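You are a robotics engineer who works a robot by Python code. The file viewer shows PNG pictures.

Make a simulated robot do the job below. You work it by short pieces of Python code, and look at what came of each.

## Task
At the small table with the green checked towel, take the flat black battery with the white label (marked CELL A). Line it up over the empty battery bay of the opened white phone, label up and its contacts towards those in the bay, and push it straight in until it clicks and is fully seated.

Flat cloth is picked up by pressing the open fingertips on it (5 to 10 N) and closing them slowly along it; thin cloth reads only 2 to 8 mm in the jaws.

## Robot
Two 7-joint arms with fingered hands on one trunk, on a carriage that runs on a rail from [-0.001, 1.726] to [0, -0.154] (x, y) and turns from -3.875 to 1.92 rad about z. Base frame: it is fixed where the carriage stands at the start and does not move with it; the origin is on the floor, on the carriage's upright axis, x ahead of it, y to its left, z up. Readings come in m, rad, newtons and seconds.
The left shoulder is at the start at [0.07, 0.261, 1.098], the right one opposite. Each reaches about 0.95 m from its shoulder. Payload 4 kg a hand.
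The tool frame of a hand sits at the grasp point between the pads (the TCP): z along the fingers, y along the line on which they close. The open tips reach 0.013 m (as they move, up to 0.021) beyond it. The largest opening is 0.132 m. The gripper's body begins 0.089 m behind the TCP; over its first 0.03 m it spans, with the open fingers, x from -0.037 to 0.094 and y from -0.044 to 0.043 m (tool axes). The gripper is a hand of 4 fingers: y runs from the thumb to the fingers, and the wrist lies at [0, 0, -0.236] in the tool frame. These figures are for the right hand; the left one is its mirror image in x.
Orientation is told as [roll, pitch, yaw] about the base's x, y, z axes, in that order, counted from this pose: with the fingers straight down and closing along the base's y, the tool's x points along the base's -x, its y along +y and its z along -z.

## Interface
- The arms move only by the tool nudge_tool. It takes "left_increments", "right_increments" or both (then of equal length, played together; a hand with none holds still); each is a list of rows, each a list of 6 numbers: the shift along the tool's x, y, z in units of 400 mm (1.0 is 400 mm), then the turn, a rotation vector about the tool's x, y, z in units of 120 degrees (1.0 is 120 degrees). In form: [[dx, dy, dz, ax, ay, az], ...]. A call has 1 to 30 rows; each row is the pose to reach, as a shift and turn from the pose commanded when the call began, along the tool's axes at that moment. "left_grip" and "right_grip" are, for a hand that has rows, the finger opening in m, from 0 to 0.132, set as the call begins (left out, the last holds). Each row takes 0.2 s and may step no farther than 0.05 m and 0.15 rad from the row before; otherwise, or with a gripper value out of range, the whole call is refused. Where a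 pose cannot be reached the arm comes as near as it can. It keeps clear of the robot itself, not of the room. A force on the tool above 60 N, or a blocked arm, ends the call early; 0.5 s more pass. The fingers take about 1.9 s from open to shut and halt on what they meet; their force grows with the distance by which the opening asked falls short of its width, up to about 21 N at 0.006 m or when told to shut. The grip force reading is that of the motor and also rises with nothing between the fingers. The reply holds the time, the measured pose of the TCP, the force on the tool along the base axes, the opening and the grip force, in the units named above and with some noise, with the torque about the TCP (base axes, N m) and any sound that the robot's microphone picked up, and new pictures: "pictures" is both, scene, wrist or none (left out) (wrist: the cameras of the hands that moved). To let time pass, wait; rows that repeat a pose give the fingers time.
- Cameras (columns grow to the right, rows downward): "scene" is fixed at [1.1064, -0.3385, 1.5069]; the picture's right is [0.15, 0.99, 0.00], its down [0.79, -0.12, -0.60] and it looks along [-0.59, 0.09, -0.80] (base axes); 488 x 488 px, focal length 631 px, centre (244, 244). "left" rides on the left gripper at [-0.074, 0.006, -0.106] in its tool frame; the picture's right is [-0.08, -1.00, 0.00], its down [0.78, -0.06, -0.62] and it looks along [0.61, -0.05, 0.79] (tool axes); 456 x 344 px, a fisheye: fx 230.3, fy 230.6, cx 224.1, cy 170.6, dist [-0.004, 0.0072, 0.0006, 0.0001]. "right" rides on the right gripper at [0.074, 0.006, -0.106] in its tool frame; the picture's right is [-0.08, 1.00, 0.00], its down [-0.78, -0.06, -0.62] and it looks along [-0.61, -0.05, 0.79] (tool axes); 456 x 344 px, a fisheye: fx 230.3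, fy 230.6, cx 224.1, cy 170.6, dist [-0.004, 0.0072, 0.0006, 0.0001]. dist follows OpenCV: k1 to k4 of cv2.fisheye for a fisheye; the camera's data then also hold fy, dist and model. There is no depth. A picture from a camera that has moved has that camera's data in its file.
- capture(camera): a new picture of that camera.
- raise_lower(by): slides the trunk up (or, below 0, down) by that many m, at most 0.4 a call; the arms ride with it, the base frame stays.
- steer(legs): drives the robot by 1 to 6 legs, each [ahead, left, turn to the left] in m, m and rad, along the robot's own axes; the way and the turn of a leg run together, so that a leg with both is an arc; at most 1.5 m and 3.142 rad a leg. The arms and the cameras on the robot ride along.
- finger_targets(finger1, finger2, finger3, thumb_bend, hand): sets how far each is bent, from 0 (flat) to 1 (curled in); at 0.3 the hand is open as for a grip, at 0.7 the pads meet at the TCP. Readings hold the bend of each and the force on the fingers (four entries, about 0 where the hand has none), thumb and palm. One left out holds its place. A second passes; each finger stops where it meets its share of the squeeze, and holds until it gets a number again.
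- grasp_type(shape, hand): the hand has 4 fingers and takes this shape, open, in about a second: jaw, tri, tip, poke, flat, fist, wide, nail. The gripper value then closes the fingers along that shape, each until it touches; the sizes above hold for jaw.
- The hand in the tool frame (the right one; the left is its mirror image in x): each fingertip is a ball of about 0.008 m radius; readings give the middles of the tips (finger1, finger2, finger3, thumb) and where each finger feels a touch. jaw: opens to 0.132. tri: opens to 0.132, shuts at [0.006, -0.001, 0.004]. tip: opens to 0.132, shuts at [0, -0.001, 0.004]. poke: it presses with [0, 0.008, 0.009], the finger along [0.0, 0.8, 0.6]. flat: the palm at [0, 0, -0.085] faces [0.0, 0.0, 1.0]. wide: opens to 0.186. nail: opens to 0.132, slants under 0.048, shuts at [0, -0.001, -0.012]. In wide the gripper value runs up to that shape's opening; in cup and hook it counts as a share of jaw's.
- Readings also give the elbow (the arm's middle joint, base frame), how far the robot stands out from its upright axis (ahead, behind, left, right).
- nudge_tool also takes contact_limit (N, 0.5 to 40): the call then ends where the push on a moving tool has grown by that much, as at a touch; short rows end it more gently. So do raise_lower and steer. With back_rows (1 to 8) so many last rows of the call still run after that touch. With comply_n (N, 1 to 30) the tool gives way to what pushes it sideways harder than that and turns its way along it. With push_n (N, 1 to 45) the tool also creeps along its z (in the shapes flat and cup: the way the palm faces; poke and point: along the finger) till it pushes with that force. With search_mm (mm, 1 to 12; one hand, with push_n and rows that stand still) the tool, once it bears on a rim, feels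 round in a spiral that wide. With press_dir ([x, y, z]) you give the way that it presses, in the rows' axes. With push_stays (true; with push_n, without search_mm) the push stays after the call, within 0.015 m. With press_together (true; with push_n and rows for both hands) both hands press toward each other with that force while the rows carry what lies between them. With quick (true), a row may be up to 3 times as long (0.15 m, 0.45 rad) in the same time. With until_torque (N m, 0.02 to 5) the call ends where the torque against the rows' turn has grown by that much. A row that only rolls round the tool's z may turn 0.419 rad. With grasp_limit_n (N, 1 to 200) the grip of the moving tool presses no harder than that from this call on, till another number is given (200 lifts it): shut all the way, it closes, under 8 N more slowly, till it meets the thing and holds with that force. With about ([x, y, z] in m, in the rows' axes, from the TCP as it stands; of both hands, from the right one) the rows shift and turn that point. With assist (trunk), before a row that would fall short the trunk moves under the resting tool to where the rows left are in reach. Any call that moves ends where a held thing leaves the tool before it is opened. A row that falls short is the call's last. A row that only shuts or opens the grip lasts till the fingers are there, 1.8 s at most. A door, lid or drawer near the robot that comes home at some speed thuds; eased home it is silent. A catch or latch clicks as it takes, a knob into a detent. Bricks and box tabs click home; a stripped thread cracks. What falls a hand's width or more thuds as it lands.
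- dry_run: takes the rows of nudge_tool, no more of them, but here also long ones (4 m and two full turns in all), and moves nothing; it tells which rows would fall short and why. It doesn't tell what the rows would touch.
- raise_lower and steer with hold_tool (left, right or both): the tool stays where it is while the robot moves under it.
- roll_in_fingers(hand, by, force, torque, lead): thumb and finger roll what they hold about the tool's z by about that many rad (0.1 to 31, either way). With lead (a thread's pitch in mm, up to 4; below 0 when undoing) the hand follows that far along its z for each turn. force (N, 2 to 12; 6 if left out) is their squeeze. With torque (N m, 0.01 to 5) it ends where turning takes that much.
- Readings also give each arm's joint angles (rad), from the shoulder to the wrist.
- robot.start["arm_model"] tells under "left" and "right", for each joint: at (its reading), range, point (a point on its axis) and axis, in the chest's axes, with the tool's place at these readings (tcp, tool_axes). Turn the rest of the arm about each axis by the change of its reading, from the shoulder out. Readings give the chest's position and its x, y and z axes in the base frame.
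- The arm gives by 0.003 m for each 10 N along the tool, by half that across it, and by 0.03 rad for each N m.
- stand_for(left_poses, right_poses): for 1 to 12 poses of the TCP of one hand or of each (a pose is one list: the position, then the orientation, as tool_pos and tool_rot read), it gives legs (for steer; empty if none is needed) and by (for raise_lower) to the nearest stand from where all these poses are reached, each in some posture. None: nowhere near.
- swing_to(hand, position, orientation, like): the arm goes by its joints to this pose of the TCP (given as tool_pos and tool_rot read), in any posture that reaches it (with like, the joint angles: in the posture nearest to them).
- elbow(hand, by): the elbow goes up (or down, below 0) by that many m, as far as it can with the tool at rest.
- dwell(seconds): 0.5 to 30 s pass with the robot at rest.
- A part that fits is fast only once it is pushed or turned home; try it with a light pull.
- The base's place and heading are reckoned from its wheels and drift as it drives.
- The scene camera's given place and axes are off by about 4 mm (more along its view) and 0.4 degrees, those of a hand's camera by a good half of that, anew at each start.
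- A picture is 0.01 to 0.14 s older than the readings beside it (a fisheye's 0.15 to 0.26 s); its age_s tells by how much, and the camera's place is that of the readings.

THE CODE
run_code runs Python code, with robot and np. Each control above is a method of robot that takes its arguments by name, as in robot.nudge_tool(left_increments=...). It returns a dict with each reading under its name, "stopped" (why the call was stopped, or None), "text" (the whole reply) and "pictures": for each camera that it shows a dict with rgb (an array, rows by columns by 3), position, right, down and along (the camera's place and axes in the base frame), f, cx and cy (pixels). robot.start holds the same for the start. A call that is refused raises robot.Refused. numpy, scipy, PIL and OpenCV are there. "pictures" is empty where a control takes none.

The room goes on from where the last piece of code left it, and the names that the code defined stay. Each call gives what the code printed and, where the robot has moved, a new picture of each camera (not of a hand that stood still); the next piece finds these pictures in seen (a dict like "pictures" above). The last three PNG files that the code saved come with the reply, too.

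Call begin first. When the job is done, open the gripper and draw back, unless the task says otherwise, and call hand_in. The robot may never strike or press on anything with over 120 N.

Request:
begin()

```text
The code runs in /workdir/runs/start0.
t: 0.0
left_tool_pos: [0.5581, -0.0218, 1.0184]
left_tool_rot: [0.001, 0.0, 0.001]
left_wrist_force: [0.4, 0.2, -0.5]
left_wrist_torque: [-0.03, 0.0, 0.01]
left_grip_width: 0.1318
left_finger_force: 0.0
left_shape: jaw
left_bend: [0.3, 0.3, 0.3, 0.3]
left_finger forces: [0.0, 0.0, 0.1, 0.0, 0.1, 0.0]
left_fingertips: [[-0.0233, 0.074, 0.0049], [-0.001, 0.0741, 0.0052], [0.0232, 0.0738, 0.0047], [0.0001, -0.0753, 0.0039]]
left_joint angles: [1.73, 0.112, -1.356, 1.168, -1.513, 1.847, -0.49]
left_elbow: [0.4383, 0.2729, 1.1655]
right_tool_pos: [0.4066, -0.4752, 0.9973]
right_tool_rot: [-0.002, 0.001, 0.001]
right_wrist_force: [-1.0, -0.5, -0.1]
right_wrist_torque: [-0.01, -0.02, 0.04]
right_grip_width: 0.1322
right_finger_force: 0.0
right_shape: jaw
right_bend: [0.3, 0.3, 0.3, 0.3]
right_finger forces: [0.0, 0.0, 0.0, 0.1, 0.0, 0.0]
right_fingertips: [[0.0229, 0.0742, 0.0045], [0.0008, 0.074, 0.0056], [-0.0223, 0.074, 0.0053], [-0.0003, -0.0747, 0.0041]]
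right_joint angles: [0.021, 1.972, 0.028, 1.869, -1.173, 1.501, 1.857]
right_elbow: [0.0975, -0.605, 1.2442]
trunk travel left (down, up): [-0.575, 0.365]
robot x, y, heading: [0.0002, -0.0007, -0.0]
stands out: [0.666, 0.219, 1.936, 0.68]
chest position: [-0.0004, -0.0004, 1.0978]
chest axes: [[1.0, 0.0, 0.0], [0.0, 1.0, 0.0], [0.0, 0.0, 1.0]]
at 0 s; pictures: scene, right, left
```

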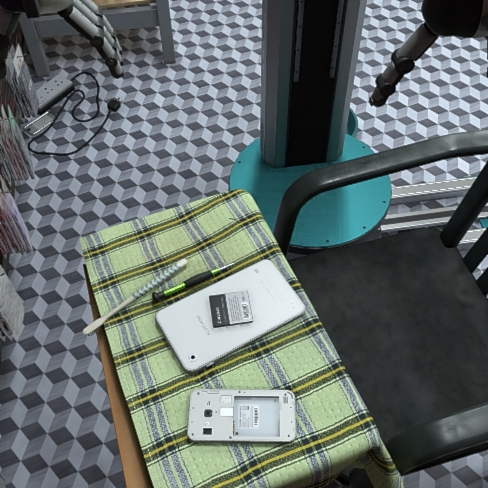

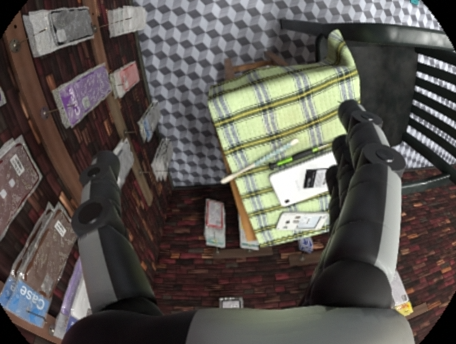

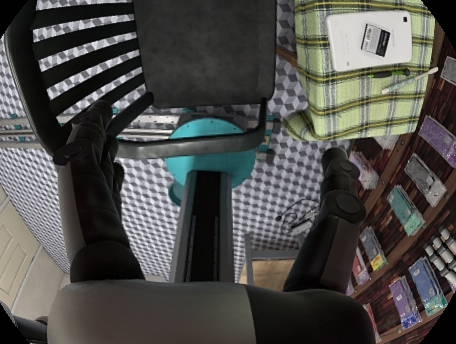

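```python
import numpy as np, cv2, json
from PIL import Image
print(robot.start.keys())
for k,p in robot.start['pictures'].items():
    print(k,{a:b for a,b in p.items() if a!='rgb'})
print(robot.start['arm_model'])
def crop(p,box,s,name):
    im=Image.fromarray(p['rgb'] if isinstance(p,dict) else p).crop(box)
    im=im.resize((int(im.width*s),int(im.height*s)),Image.BICUBIC); im.save(name); return im
S=robot.start['pictures']
crop(S['scene'],(140,240,330,460),5,'a.png')
crop(S['scene'],(0,0,488,488),2,'b.png')
```

```text
dict_keys(['stopped', 'text', 't', 'left_tool_pos', 'left_tool_rot', 'left_wrist_force', 'left_wrist_torque', 'left_grip_width', 'left_finger_force', 'left_shape', 'left_bend', 'left_finger forces', 'left_fingertips', 'left_joint angles', 'left_elbow', 'right_tool_pos', 'right_tool_rot', 'right_wrist_force', 'right_wrist_torque', 'right_grip_width', 'right_finger_force', 'right_shape', 'right_bend', 'right_finger forces', 'right_fingertips', 'right_joint angles', 'right_elbow', 'trunk travel left (down, up)', 'robot x, y, heading', 'stands out', 'chest position', 'chest axes', 'pictures', 'arm_model'])
scene {'position': array([ 1.1064, -0.3385,  1.5069]), 'right': array([0.1536, 0.9881, 0.    ]), 'down': array([ 0.7933, -0.1233, -0.5962]), 'along': array([-0.5891,  0.0916, -0.8029]), 'f': 631.4, 'cx': 244.0, 'cy': 244.0, 'age_s': 0.098}
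right {'position': array([ 0.3318, -0.4702,  1.1032]), 'right': array([ 7.81e-02,  9.97e-01, -7.00e-04]), 'down': array([ 0.7843, -0.061 ,  0.6173]), 'along': array([ 0.6155, -0.0487, -0.7867]), 'f': 230.3, 'cx': 224.1, 'cy': 170.6, 'fy': 230.6, 'dist': array([-0.004 ,  0.0072,  0.0006,  0.0001]), 'model': 'fisheye', 'age_s': 0.217}
left {'position': array([ 0.6316, -0.0185,  1.1238]), 'right': array([ 7.940e-02, -9.969e-01,  1.000e-04]), 'down': array([-0.7839, -0.0624,  0.6178]), 'along': array([-0.6159, -0.0491, -0.7864]), 'f': 230.3, 'cx': 224.1, 'cy': 170.6, 'fy': 230.6, 'dist': array([-0.004 ,  0.0072,  0.0006,  0.0001]), 'model': 'fisheye', 'age_s': 0.18}
{'left': {'at': [1.72962, 0.11257, -1.35525, 1.16745, -1.51372, 1.84621, -0.49079], 'range': [[-1.15192, 2.96706], [-0.40143, 2.56563], [-2.56563, 2.56563], [0.03491, 2.51327], [-2.86234, 2.86234], [-2.00713, 2.00713], [-3.00197, 3.00197]], 'point': [[0.07, 0.1879, 0.0], [0.07, 0.261, 0.0], [0.1797, 0.2736, 0.0176], [0.4379, 0.2724, 0.0657], [0.5132, 0.1979, 0.0962], [0.5581, -0.0233, 0.1573], [0.5581, -0.0233, 0.1023]], 'axis': [[0.0, -1.0, 0.0], [-0.1582, 0.0, 0.9874], [-0.9812, -0.1123, -0.1572], [0.1782, -0.2125, -0.9608], [-0.4537, 0.8487, -0.2719], [0.8819, 0.4714, -0.0001], [0.0001, -0.0001, 1.0]], 'slides': [False, False, False, False, False, False, False], 'tcp': [0.558, -0.0233, -0.0791], 'tool_axes': [[-1.0, 0.0, 0.0001], [0.0, 1.0, 0.0001], [-0.0001, 0.0001, -1.0]]}, 'right': {'at': [0.02059, 1.97222, 0.0281, 1.86872, -1.17234, 1.50029, 1.85651], 'range': [[-1.15192, 2.96706], [-0.40143, 2.56563], [-2.56563, 2.56563], [0.03491, 2.51327], [-2.86234, 2.86234], [-2.00713, 2.00713], [-3.00197, 3.00197]], 'point': [[0.07, -0.188, 0.0], [0.07, -0.2611, 0.0], [0.0691, -0.3639, 0.0437], [0.0983, -0.6037, 0.147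], [0.2085, -0.6015, 0.1517], [0.4053, -0.4763, 0.1359], [0.4053, -0.4763, 0.0809]], 'axis': [[0.0, -1.0, 0.0], [-0.9998, 0.0, -0.0206], [-0.008, -0.9205, 0.3907], [-0.047, 0.3906, 0.9194], [0.9572, 0.2807, -0.0703], [-0.2814, 0.9596, 0.0], [0.0001, 0.0, -1.0]], 'slides': [False, False, False, False, False, False, False], 'tcp': [0.4053, -0.4763, -0.1004], 'tool_axes': [[-1.0, 0.0005, -0.0001], [0.0005, 1.0, 0.0], [0.0001, 0.0, -1.0]]}}
at 0 s; pictures: a.png, b.png
```

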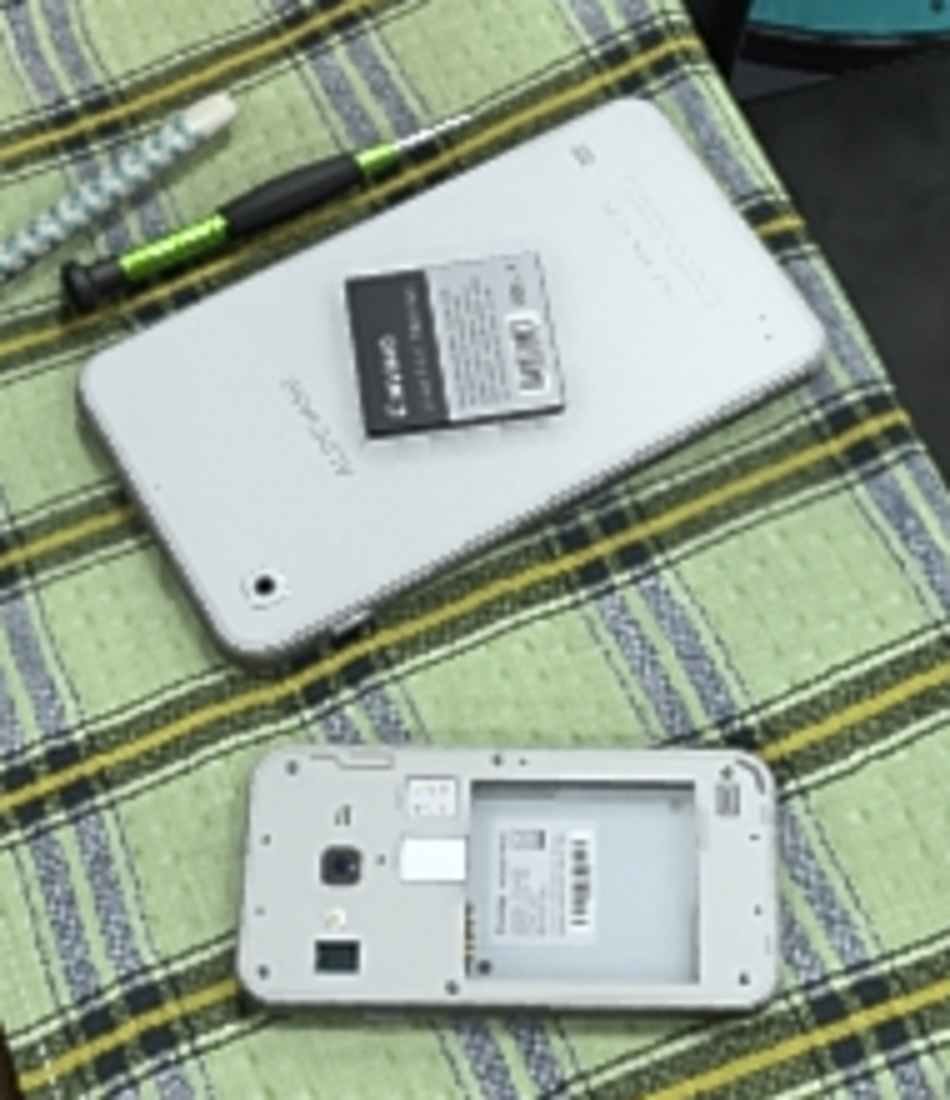

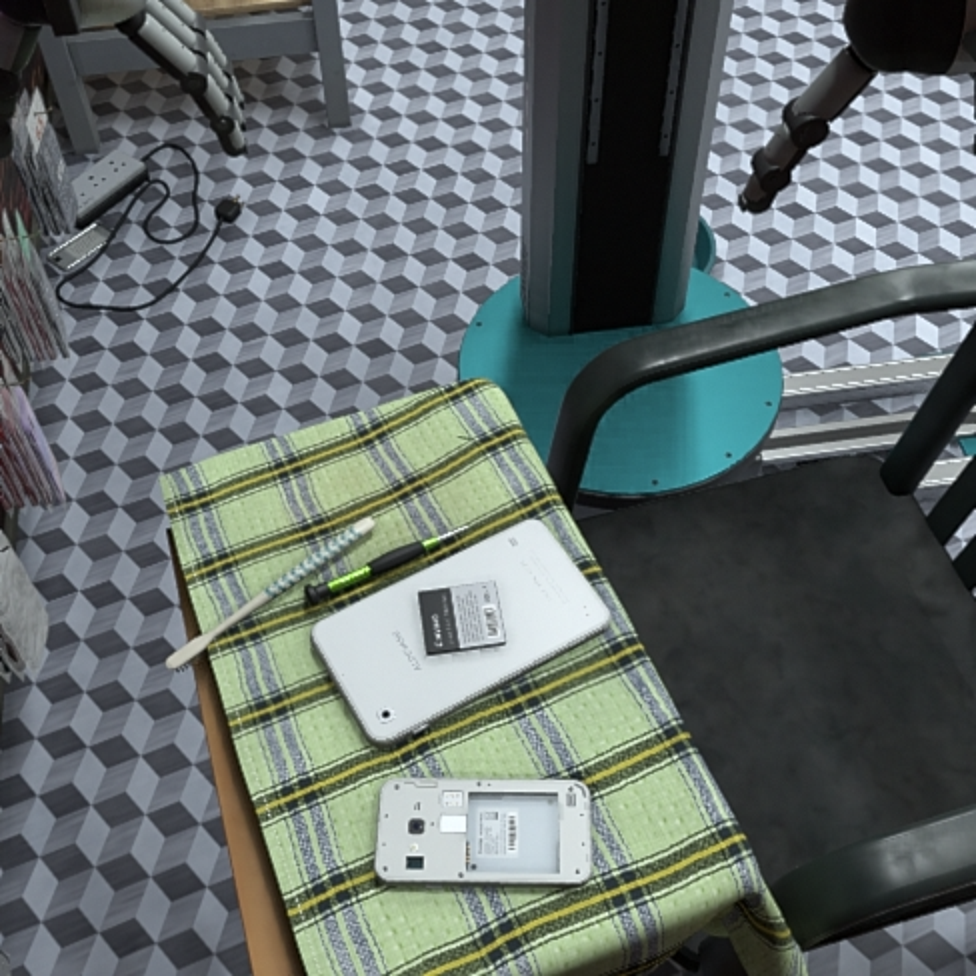

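```python
from scipy.spatial.transform import Rotation as Rot
from scipy.optimize import least_squares
np.set_printoptions(precision=4,suppress=True,linewidth=160)
def camR(p): 
    M=np.array([p['right'],p['down'],p['along']]).T
    u,s,vt=np.linalg.svd(M); return u@vt
def ray(p,uv):
    if p.get('model')=='fisheye':
        x=(uv[0]-p['cx'])/p['f']; y=(uv[1]-p['cy'])/p['fy']; td=np.hypot(x,y); th=td; k=p['dist']
        for i in range(10):
            th=td/(1+k[0]*th**2+k[1]*th**4+k[2]*th**6+k[3]*th**8)
        d=np.array([x/td*np.sin(th),y/td*np.sin(th),np.cos(th)]) if td>1e-9 else np.array([0,0,1.])
    else:
        d=np.array([(uv[0]-p['cx'])/p['f'],(uv[1]-p['cy'])/p['f'],1.]); d/=np.linalg.norm(d)
    return np.array(p['position']),camR(p)@d
def proj(p,X):
    X=np.asarray(X,float); c=(X-p['position'])@camR(p)
    if p.get('model')=='fisheye':
        r=np.hypot(c[...,0],c[...,1]); th=np.arctan2(r,c[...,2]); k=p['dist']
        td=th*(1+k[0]*th**2+k[1]*th**4+k[2]*th**6+k[3]*th**8); s=td/np.maximum(r,1e-12)
        return np.stack([p['cx']+p['f']*c[...,0]*s,p['cy']+p['fy']*c[...,1]*s],-1)
    return np.stack([p['cx']+p['f']*c[...,0]/c[...,2],p['cy']+p['f']*c[...,1]/c[...,2]],-1)
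def onz(p,uv,z):
    o,d=ray(p,uv); return o+d*(z-o[2])/d[2]
def tri(obs):
    A=np.zeros((3,3));b=np.zeros(3)
    for p,uv in obs:
        o,d=ray(p,uv); M=np.eye(3)-np.outer(d,d); A+=M;b+=M@o
    X=np.linalg.solve(A,b); return X,[proj(p,X)-uv for p,uv in obs]
print(tri([(S['scene'],(231,309)),(S['right'],(317,178)),(S['left'],(376,41))]))
def ortho(p,c,half,z,res=0.00025,yaw=0):
    # top view: picture up = +x (turned by yaw), picture right = -y
    n=int(2*half/res); a=(np.arange(n)-n/2+0.5)*res
    U,V=np.meshgrid(a,a); ex=np.array([np.cos(yaw),np.sin(yaw)]); ey=np.array([-np.sin(yaw),np.cos(yaw)])
    X=np.stack([c[0]-V*ex[0]-U*ey[0],c[1]-V*ex[1]-U*ey[1],np.full_like(U,z)],-1)
    uv=proj(p,X).astype(np.float32)
    return cv2.remap(p['rgb'],uv[...,0],uv[...,1],cv2.INTER_CUBIC)
crop(S['right'],(200,60,400,270),4,'a.png');crop(S['left'],(290,0,456,150),5,'b.png')
```

```text
(array([ 0.6508, -0.2899,  0.7395]), [array([-2.5945, -1.0448]), array([ 1.0734, -0.6569]), array([-0.2442, -1.867 ])])
at 0 s; pictures: a.png, b.png
```

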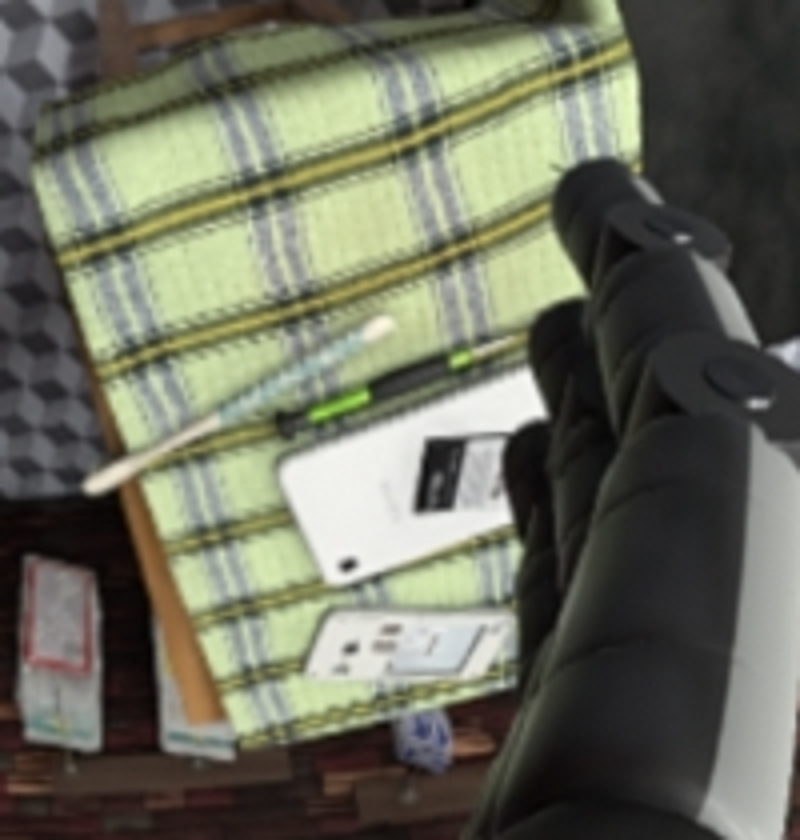

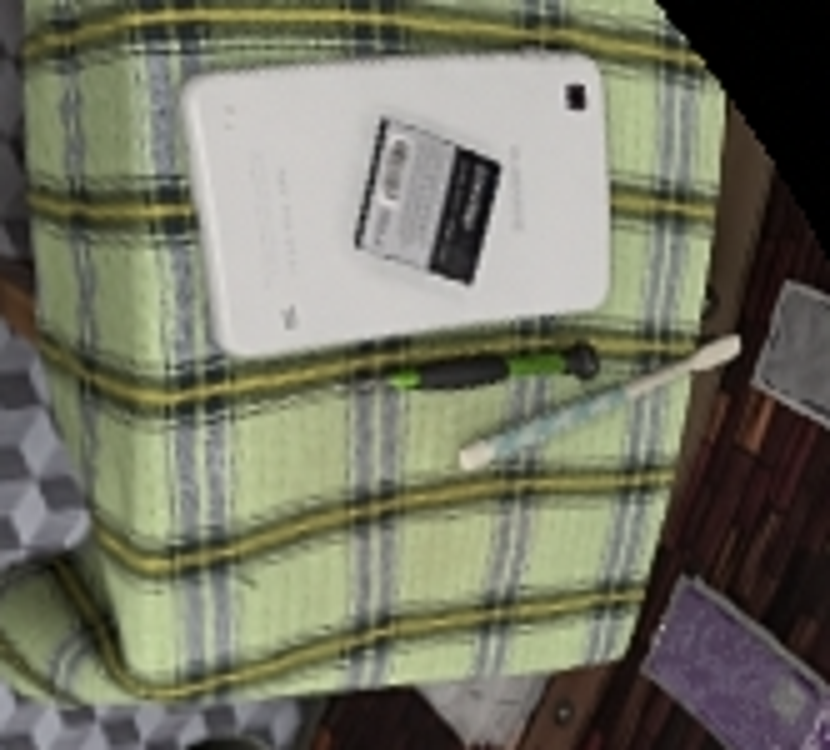

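```python
Image.fromarray(ortho(S['scene'],(0.72,-0.29),0.2,0.735,0.0004)).save('a.png')
for n,uv in dict(b1=(209.2,295.6),b2=(247.4,290.2),b3=(253.0,320.6),b4=(213.4,326.6),bay1=(234.4,396.3),bay2=(279,396.3),bay3=(279.6,436.5),bay4=(233.4,436)).items():
    print(n,onz(S['scene'],uv,0.74 if n[1]!='a' else 0.733))
for yaw in (0,np.pi/2,np.pi,-np.pi/2):
    for h in ('left','right'):
        r=robot.stand_for(**{h+'_poses':[[0.65,-0.29,0.74,0,0,yaw],[0.79,-0.26,0.74,0,0,yaw],[0.79,-0.26,0.85,0,0,yaw]]})
        print(h,yaw,r['text'] if r else r)
```

```text
b1 [ 0.6266 -0.3141  0.74  ]
b2 [ 0.626  -0.2589  0.74  ]
b3 [ 0.6764 -0.259   0.74  ]
b4 [ 0.6774 -0.3145  0.74  ]
bay1 [ 0.7793 -0.3002  0.733 ]
bay2 [ 0.7882 -0.2432  0.733 ]
bay3 [ 0.8403 -0.2523  0.733 ]
bay4 [ 0.8308 -0.309   0.733 ]
left 0 legs: [[0.0001, -0.1497, 0.0], [0.0, 0.0, -1.047]]
by: 0.0
right 0 legs: [[0.0, 0.0, 1.047]]
by: 0.0
left 1.5707963267948966 legs: [[0.0001, -0.1497, 0.0], [0.0, 0.0, -1.047]]
by: 0.0
right 1.5707963267948966 legs: [[0.0, 0.0, 1.047]]
by: 0.0
left 3.141592653589793 legs: [[0.0001, -0.1497, 0.0], [0.0, 0.0, -1.047]]
by: 0.0
right 3.141592653589793 legs: [[0.0, 0.0, 1.047]]
by: 0.0
left -1.5707963267948966 legs: [[0.0001, -0.1497, 0.0], [0.0, 0.0, -1.047]]
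by: 0.0
right -1.5707963267948966 legs: [[0.0, 0.0, 1.047]]
by: 0.0
at 0 s; pictures: scene, a.png
```

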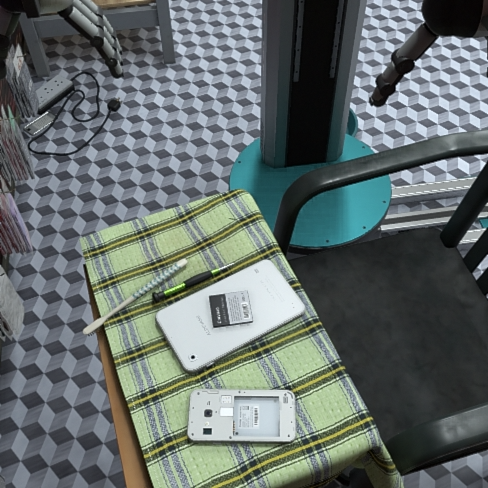

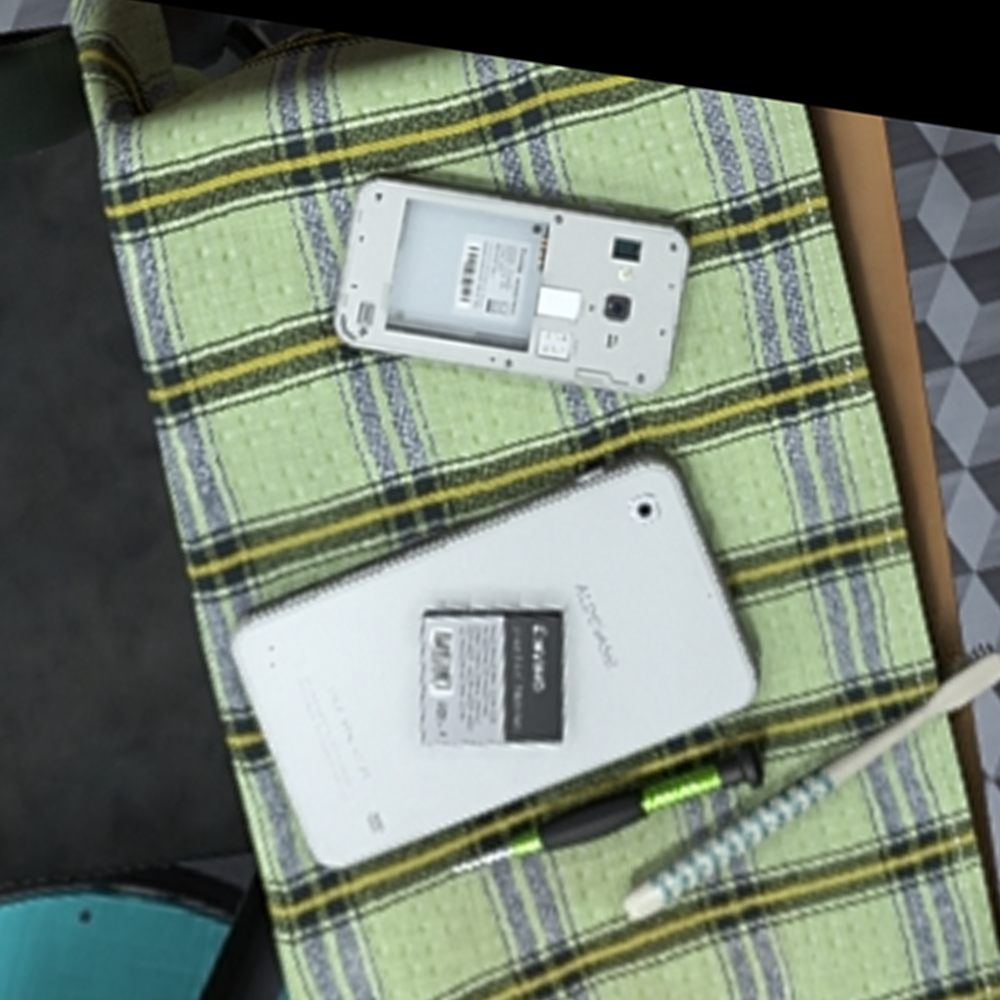

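```python
crop(S['left'],(0,0,456,344),2.5,'a.png');crop(S['right'],(0,0,456,344),2.5,'b.png')
```

```text
at 0 s; pictures: a.png, b.png
```

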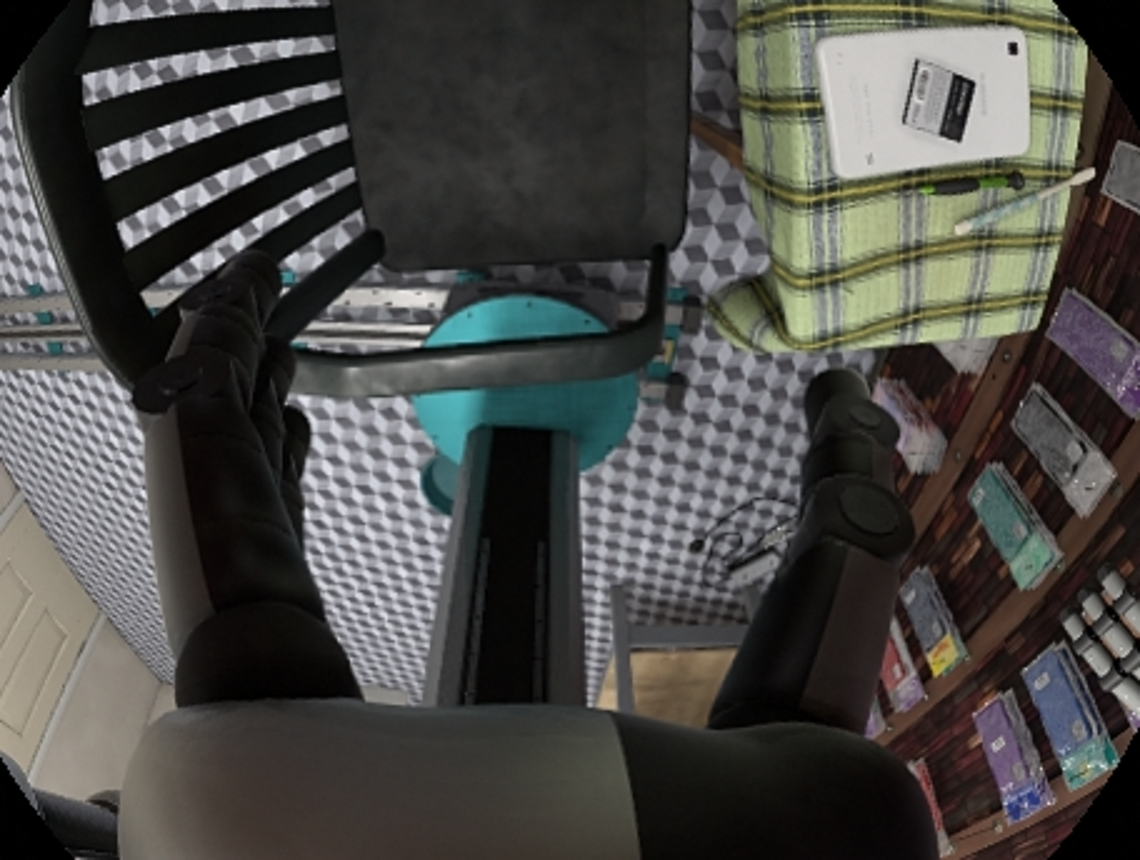

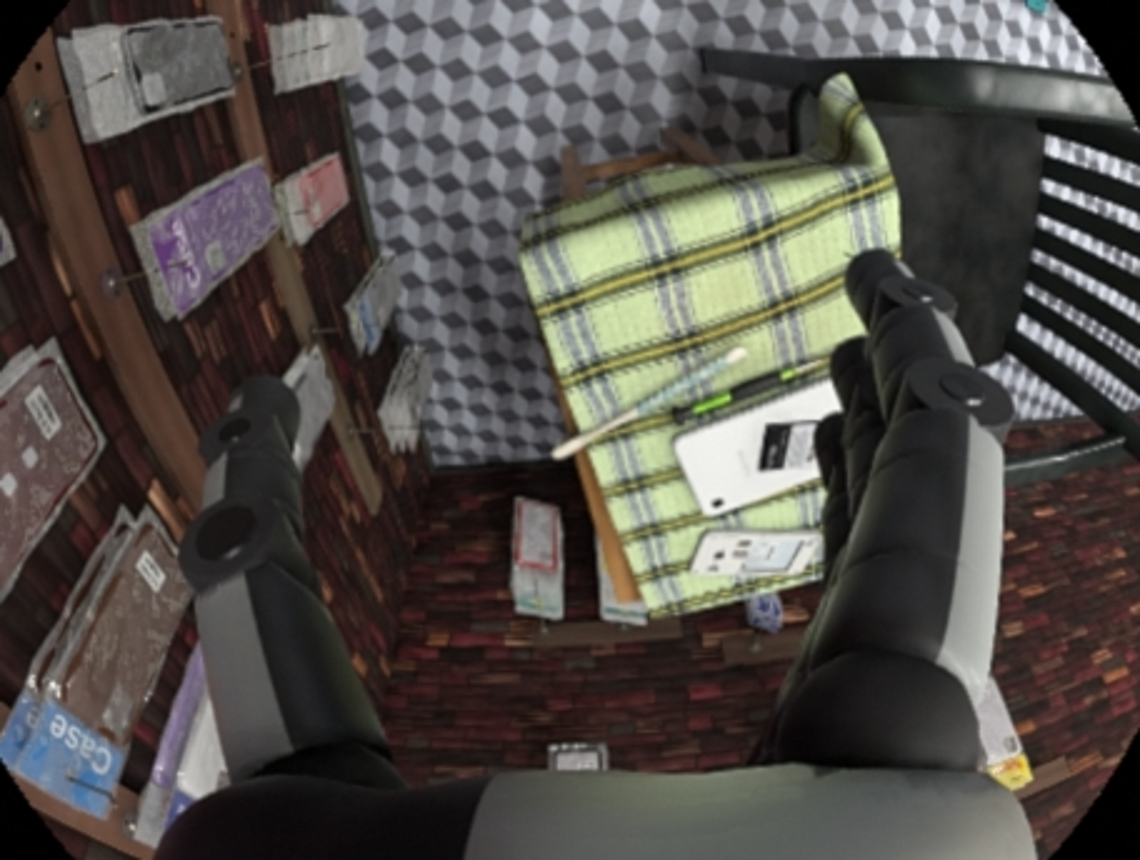

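```python
R0=np.diag([-1.,1,-1])
def Rt(rpy): return Rot.from_euler('xyz',rpy).as_matrix()@R0
def rpy(R): return Rot.from_matrix(R@R0).as_euler('xyz')
last=robot.start
def upd(r):
    global last
    last=r; return r
def pose(h='right',r=None):
    r=r or last
    return np.array(r[h+'_tool_pos']),Rt(r[h+'_tool_rot'])
def show(r,h='right'):
    print('t',r['t'],'stop',r['stopped'],'pos',r[h+'_tool_pos'],'rot',r[h+'_tool_rot'],'F',r[h+'_wrist_force'],'T',r[h+'_wrist_torque'],'w',r[h+'_grip_width'],'ff',r[h+'_finger_force'])
    known=set(robot.start.keys())
    ex={k:v for k,v in r.items() if k not in known}
    if ex: print('   extra',ex)
def rows_to(P,R,h='right',step=0.03,astep=0.1,hold=0,frm=None):
    p0,Rr=frm if frm is not None else pose(h)
    d=Rr.T@(np.array(P)-p0); a=Rot.from_matrix(Rr.T@R).as_rotvec()
    n=max(1,int(np.ceil(max(np.linalg.norm(d)/step,np.linalg.norm(a)/astep))))
    rows=[list(d*k/n/0.4)+list(a*k/n/np.radians(120)) for k in range(1,n+1)]
    return [[float(x) for x in r] for r in rows+[rows[-1]]*hold]
def go(P,o,h='right',step=0.03,astep=0.1,hold=0,quiet=False,**kw):
    R=Rt(o) if np.shape(o)==(3,) else o
    r=upd(robot.nudge_tool(**{h+'_increments':rows_to(P,R,h,step,astep,hold)},**kw))
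    if not quiet: show(r,h)
    return r
print(onz(S['left'],(15,60),0.85),onz(S['left'],(15,60),0.95))
r=go([0.52,-0.05,1.12],[0,0,0],'left')
print(r['text'])
r=upd(robot.steer(legs=[[0,0,0.6]],contact_limit=10)); print(r['text'])
```

```text
[0.603  0.2949 0.85  ] [0.6134 0.1805 0.95  ]
t 1.3 stop None pos [0.521, -0.0518, 1.1206] rot [0.001, 0.0, 0.001] F [0.2, -0.5, 0.9] T [0.04, -0.03, -0.02] w 0.1318 ff 0.2
   extra {"left joints allow a turn about the tool's z of": [2.443, -3.84]}
t: 1.3
left_tool_pos: [0.521, -0.0518, 1.1206]
left_tool_rot: [0.001, 0.0, 0.001]
left_wrist_force: [0.2, -0.5, 0.9]
left_wrist_torque: [0.04, -0.03, -0.02]
left_grip_width: 0.1318
left_finger_force: 0.2
left_shape: jaw
left_bend: [0.3, 0.3, 0.3, 0.3]
left_finger forces: [0.1, 0.0, 0.0, 0.0, 0.0, 0.0]
left_fingertips: [[-0.0233, 0.074, 0.0049], [-0.001, 0.0741, 0.0052], [0.0232, 0.0738, 0.0047], [0.0001, -0.0753, 0.0039]]
left_joint angles: [2.014, 0.042, -1.518, 1.077, -1.204, 1.834, -0.476]
left_elbow: [0.4068, 0.2433, 1.2616]
right_tool_pos: [0.4067, -0.4753, 0.9971]
right_tool_rot: [-0.002, 0.001, 0.001]
right_wrist_force: [-0.2, 0.8, 0.0]
right_wrist_torque: [0.03, 0.02, -0.02]
right_grip_width: 0.1322
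right_finger_force: 0.1
right_shape: jaw
right_bend: [0.3, 0.3, 0.3, 0.3]
right_finger forces: [0.0, 0.1, 0.0, 0.0, 0.1, 0.0]
right_fingertips: [[0.0229, 0.0742, 0.0045], [0.0008, 0.074, 0.0056], [-0.0223, 0.074, 0.0053], [-0.0003, -0.0747, 0.0041]]
right_joint angles: [0.019, 1.97, 0.026, 1.869, -1.175, 1.499, 1.857]
right_elbow: [0.0975, -0.605, 1.2442]
left joints allow a turn about the tool's z of: [2.443, -3.84]
trunk travel left (down, up): [-0.575, 0.365]
robot x, y, heading: [0.0002, -0.0007, -0.0]
stands out: [0.628, 0.219, 1.936, 0.68]
chest position: [-0.0002, -0.0004, 1.0987]
chest axes: [[1.0, 0.0, -0.0002], [0.0, 1.0, 0.0002], [0.0002, -0.0002, 1.0]]
t: 6.5
left_tool_pos: [0.4577, 0.2523, 1.1203]
left_tool_rot: [0.0, -0.001, 0.604]
left_wrist_force: [0.2, 0.6, 0.1]
left_wrist_torque: [-0.02, -0.01, 0.0]
left_grip_width: 0.1318
left_finger_force: 0.0
left_shape: jaw
left_bend: [0.3, 0.3, 0.3, 0.3]
left_finger forces: [0.0, 0.1, 0.0, 0.0, 0.0, 0.0]
left_fingertips: [[-0.0233, 0.074, 0.0049], [-0.001, 0.0741, 0.0052], [0.0232, 0.0738, 0.0047], [0.0001, -0.0753, 0.0039]]
left_joint angles: [2.014, 0.042, -1.518, 1.077, -1.204, 1.834, -0.476]
left_elbow: [0.1975, 0.4336, 1.2619]
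right_tool_pos: [0.6036, -0.1626, 0.9975]
right_tool_rot: [0.0, 0.0, 0.603]
right_wrist_force: [0.0, 0.3, -0.1]
right_wrist_torque: [0.01, -0.02, 0.01]
right_grip_width: 0.1322
right_finger_force: 0.0
right_shape: jaw
right_bend: [0.3, 0.3, 0.3, 0.3]
right_finger forces: [0.1, 0.1, 0.1, 0.1, 0.1, 0.0]
right_fingertips: [[0.0229, 0.0742, 0.0045], [0.0008, 0.074, 0.0056], [-0.0223, 0.074, 0.0053], [-0.0003, -0.0747, 0.0041]]
right_joint angles: [0.019, 1.97, 0.028, 1.869, -1.175, 1.499, 1.857]
right_elbow: [0.4221, -0.4397, 1.2483]
trunk travel left (down, up): [-0.576, 0.364]
robot x, y, heading: [-0.002, -0.0031, 0.599]
stands out: [1.199, 0.307, 1.663, 0.68]
chest position: [-0.0004, 0.0001, 1.0987]
chest axes: [[0.8232, 0.5678, -0.0001], [-0.5678, 0.8232, -0.0002], [0.0, 0.0003, 1.0]]
at 7 s; pictures: scene, right, left
```

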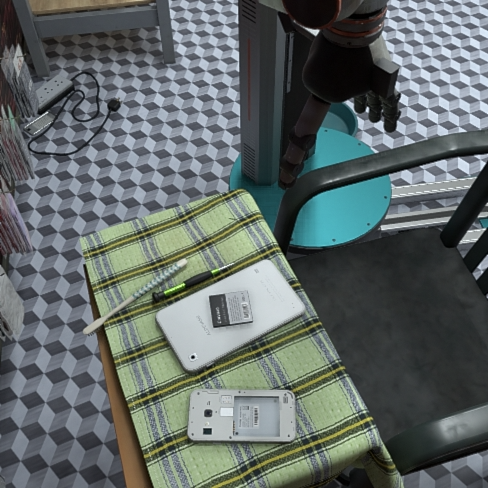

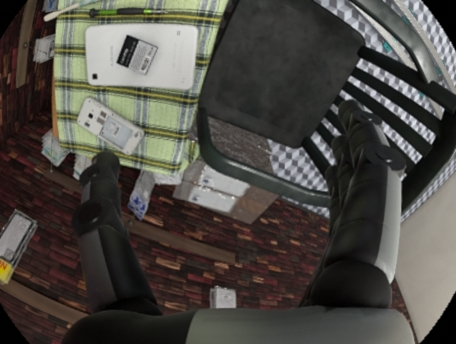

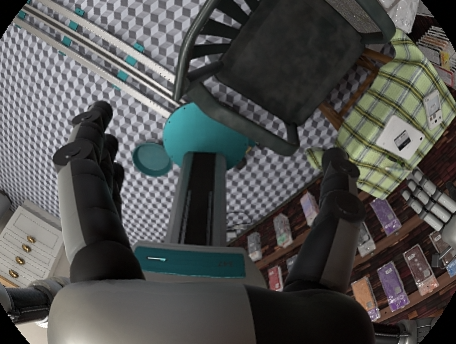

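```python
views=[]
def snap(tag,h='right',n=1):
    ims=[]
    for i in range(n):
        r=robot.capture(camera=h); p=r['pictures'][h]; ims.append(p['rgb'].astype(np.float32))
    p=dict(p); p['rgb']=np.clip(np.mean(ims,0)+0.5,0,255).astype(np.uint8); p['tag']=tag; p['pose']=pose(h) if h!='scene' else None
    p['cam']=h
    views.append(p); return p
r=go([0.64,-0.287,0.86],[0,0,0.0],hold=2)
r=go([0.62,-0.287,0.79],[0,0,0.0],hold=3)
print(r['text'])
rr=robot.capture(camera='right'); print(rr.keys()); print(rr['text'])
v=snap('bat0',n=3)
crop(v,(100,20,350,250),4,'a.png')
```

```text
t 8.5 stop None pos [0.6412, -0.2875, 0.8588] rot [0.0, 0.001, 0.001] F [0.2, 0.4, -0.5] T [0.0, 0.01, 0.0] w 0.1322 ff 0.0
   extra {'left_mean force': [-0.23, -0.15, 0.4], 'right_mean force': [0.27, -0.27, -0.21], "right joints allow a turn about the tool's z of": [1.745, -5.061]}
t 9.8 stop None pos [0.6194, -0.2869, 0.7907] rot [0.0, 0.001, 0.003] F [0.0, 0.2, -0.1] T [0.02, -0.01, -0.04] w 0.1322 ff 0.1
   extra {'left_mean force': [0.42, -0.21, 0.03], 'right_mean force': [-0.09, 0.27, -0.32], "right joints allow a turn about the tool's z of": [2.269, -5.061]}
t: 9.8
left_tool_pos: [0.4577, 0.252, 1.1204]
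left_tool_rot: [0.0, -0.001, 0.604]
left_wrist_force: [0.4, -0.3, -0.7]
left_mean force: [0.42, -0.21, 0.03]
left_wrist_torque: [0.01, 0.03, 0.0]
left_grip_width: 0.1318
left_finger_force: 0.1
left_shape: jaw
left_bend: [0.3, 0.3, 0.3, 0.3]
left_finger forces: [0.0, 0.1, 0.0, 0.0, 0.1, 0.1]
left_fingertips: [[-0.0233, 0.074, 0.0049], [-0.001, 0.0741, 0.0052], [0.0232, 0.0738, 0.0047], [0.0001, -0.0753, 0.0039]]
left_joint angles: [2.014, 0.042, -1.518, 1.077, -1.204, 1.834, -0.476]
left_elbow: [0.196, 0.4357, 1.2624]
right_tool_pos: [0.6194, -0.2869, 0.7907]
right_tool_rot: [0.0, 0.001, 0.003]
right_wrist_force: [0.0, 0.2, -0.1]
right_mean force: [-0.09, 0.27, -0.32]
right_wrist_torque: [0.02, -0.01, -0.04]
right_grip_width: 0.1322
right_finger_force: 0.1
right_shape: jaw
right_bend: [0.3, 0.3, 0.3, 0.3]
right_finger forces: [0.0, 0.1, 0.0, 0.0, 0.0, 0.0]
right_fingertips: [[0.0229, 0.0742, 0.0045], [0.0008, 0.074, 0.0056], [-0.0223, 0.074, 0.0053], [-0.0003, -0.0747, 0.0041]]
right_joint angles: [0.335, 1.878, -0.846, 1.81, -1.372, 1.037, 2.178]
right_elbow: [0.4029, -0.4792, 1.19]
right joints allow a turn about the tool's z of: [2.269, -5.061]
trunk travel left (down, up): [-0.576, 0.364]
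robot x, y, heading: [-0.002, -0.0031, 0.599]
stands out: [1.198, 0.307, 1.663, 0.712]
chest position: [-0.0005, -0.0001, 1.0987]
chest axes: [[0.8233, 0.5676, 0.0], [-0.5676, 0.8233, -0.0001], [-0.0001, 0.0001, 1.0]]
dict_keys(['stopped', 'text', 'taken', 'pictures'])
taken
at 10 s; pictures: scene, right, a.png
```

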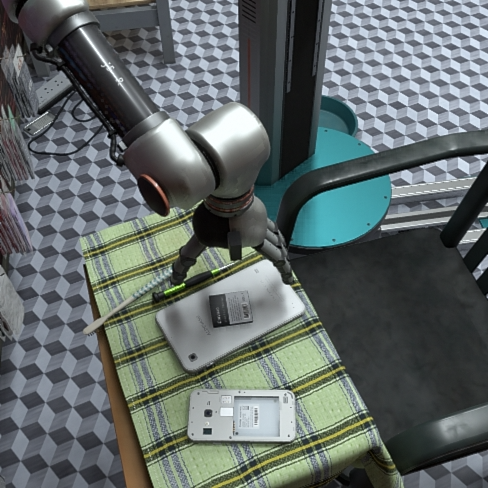

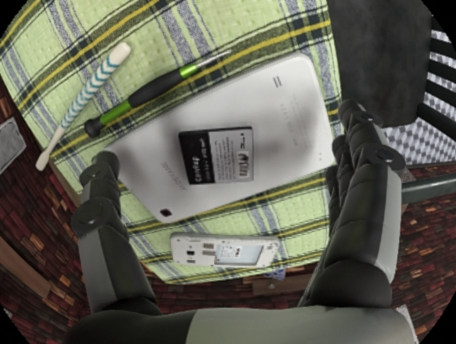

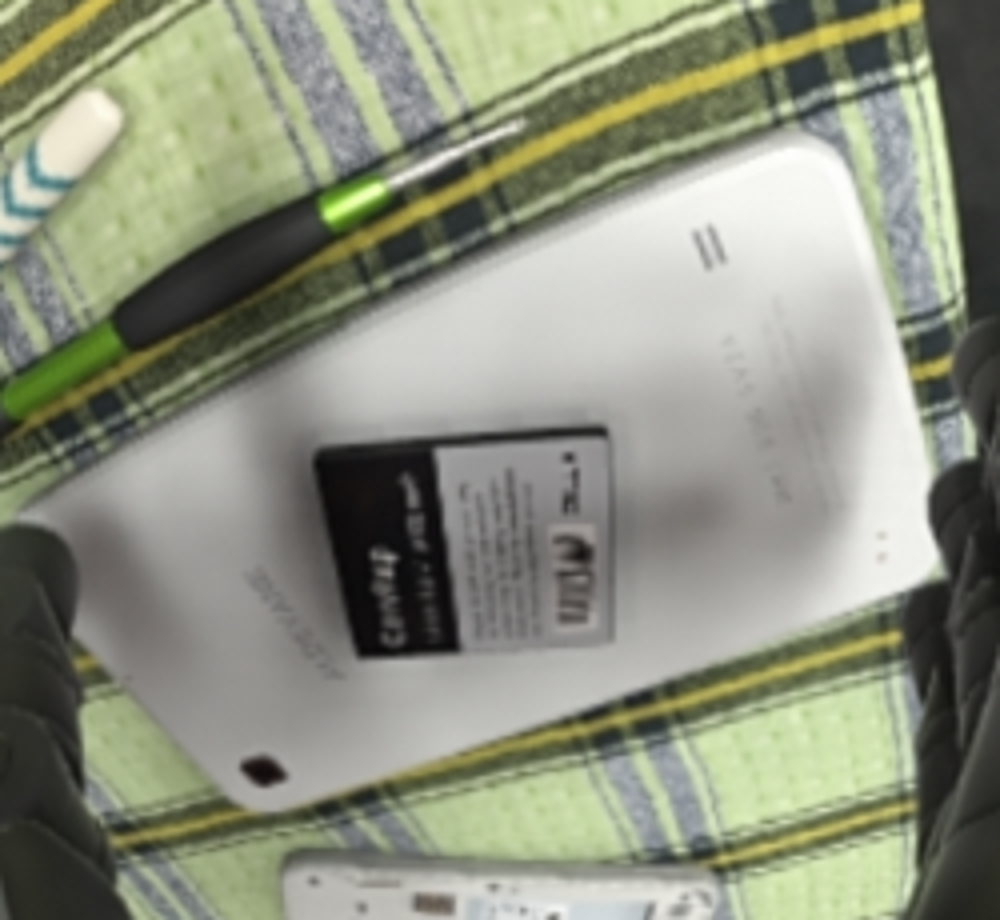

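```python
r=go([0.65,-0.32,0.81],[0,0,np.pi/2],hold=2)
r=go([0.65,-0.33,0.775],[0,0,np.pi/2],hold=3)
v=snap('bat90',n=3)
crop(v,(130,70,330,270),5,'a.png')
```

```text
t 13.5 stop None pos [0.6494, -0.3208, 0.8099] rot [-0.001, 0.0, 1.565] F [0.0, -0.4, -0.2] T [-0.02, 0.0, 0.01] w 0.1322 ff 0.1
   extra {'left_mean force': [0.27, 0.22, -0.2], 'right_mean force': [0.09, -0.52, 0.57], "right joints allow a turn about the tool's z of": [3.665, -3.491]}
t 14.6 stop None pos [0.6492, -0.3279, 0.7752] rot [-0.001, 0.003, 1.573] F [-0.5, 0.1, -0.3] T [-0.02, -0.01, -0.02] w 0.1322 ff 0.0
   extra {'left_mean force': [0.14, 0.03, 0.1], 'right_mean force': [0.13, -0.1, -0.06], "right joints allow a turn about the tool's z of": [4.014, -3.316]}
at 15 s; pictures: scene, right, a.png
```

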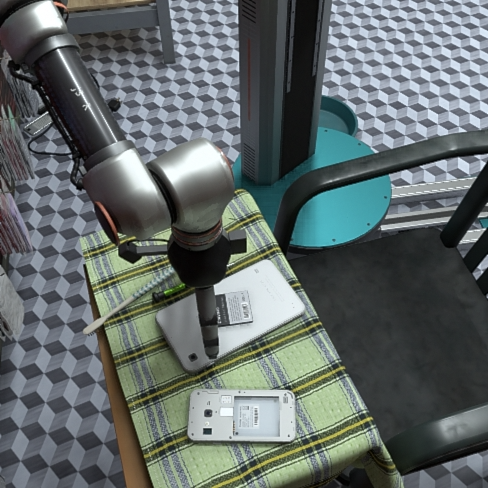

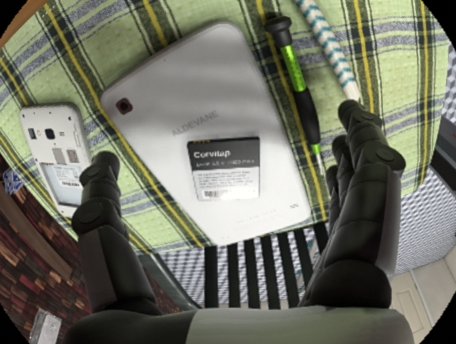

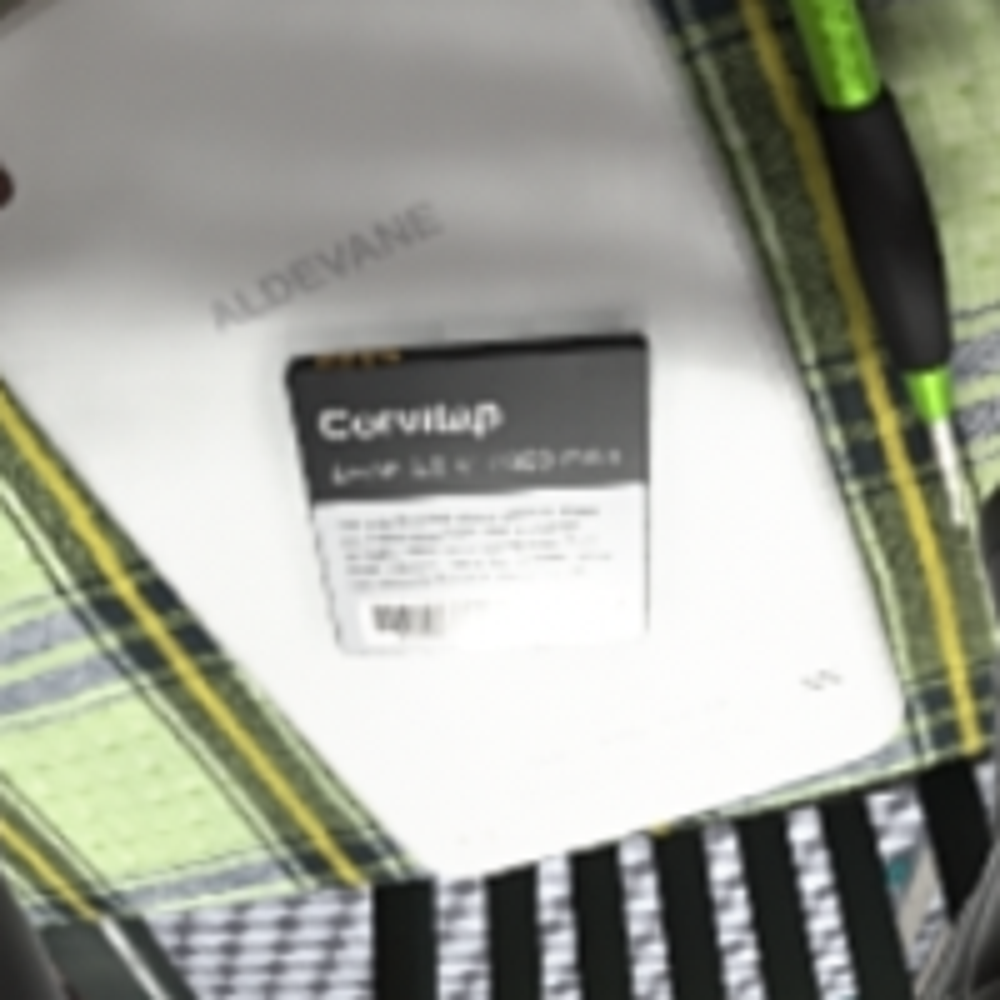

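```python
r=go([0.65,-0.265,0.77],[0,0,np.pi/2],hold=3)
v=snap('bat90b',n=3)
crop(v,(130,0,330,200),5,'a.png')
r=go([0.65,-0.265,0.80],[0,0,np.pi/2],hold=0)
r=go([0.81,-0.27,0.80],[0,0,np.pi/2-0.17],hold=0)
r=go([0.81,-0.265,0.765],[0,0,np.pi/2-0.17],hold=3)
v=snap('bay90',n=3)
crop(v,(130,0,330,200),5,'b.png')
print(r['right_elbow'],r['right_joint angles'])
```

```text
t 15.9 stop None pos [0.6501, -0.2666, 0.7713] rot [-0.002, 0.002, 1.572] F [0.2, -0.8, 0.6] T [-0.01, -0.01, 0.02] w 0.1322 ff 0.1
   extra {'left_mean force': [-0.48, -0.1, -0.15], 'right_mean force': [-0.15, 0.35, -0.03], "right joints allow a turn about the tool's z of": [2.269, -3.491]}
t 16.7 stop None pos [0.6512, -0.2636, 0.7985] rot [0.002, -0.007, 1.567] F [0.5, -0.4, -0.1] T [0.02, 0.02, 0.0] w 0.1322 ff 0.0
   extra {"right joints allow a turn about the tool's z of": [2.269, -3.491]}
t 18.4 stop None pos [0.809, -0.2699, 0.8011] rot [0.007, 0.001, 1.404] F [-0.2, -0.4, 0.4] T [0.01, 0.01, 0.0] w 0.1322 ff 0.0
   extra {"right joints allow a turn about the tool's z of": [2.618, -3.316]}
t 19.6 stop None pos [0.8114, -0.2648, 0.7649] rot [-0.005, 0.003, 1.401] F [0.6, -0.3, -1.1] T [0.05, -0.03, -0.05] w 0.1322 ff 0.0
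   extra {'left_mean force': [-0.42, -0.03, 0.08], 'right_mean force': [0.4, 0.23, -0.29], "right joints allow a turn about the tool's z of": [2.618, -3.316]}
[0.5034, -0.3832, 1.0058] [0.766, 1.204, -0.623, 1.0, -1.888, 1.569, 0.435]
at 20 s; pictures: scene, right, a.png, b.png
```

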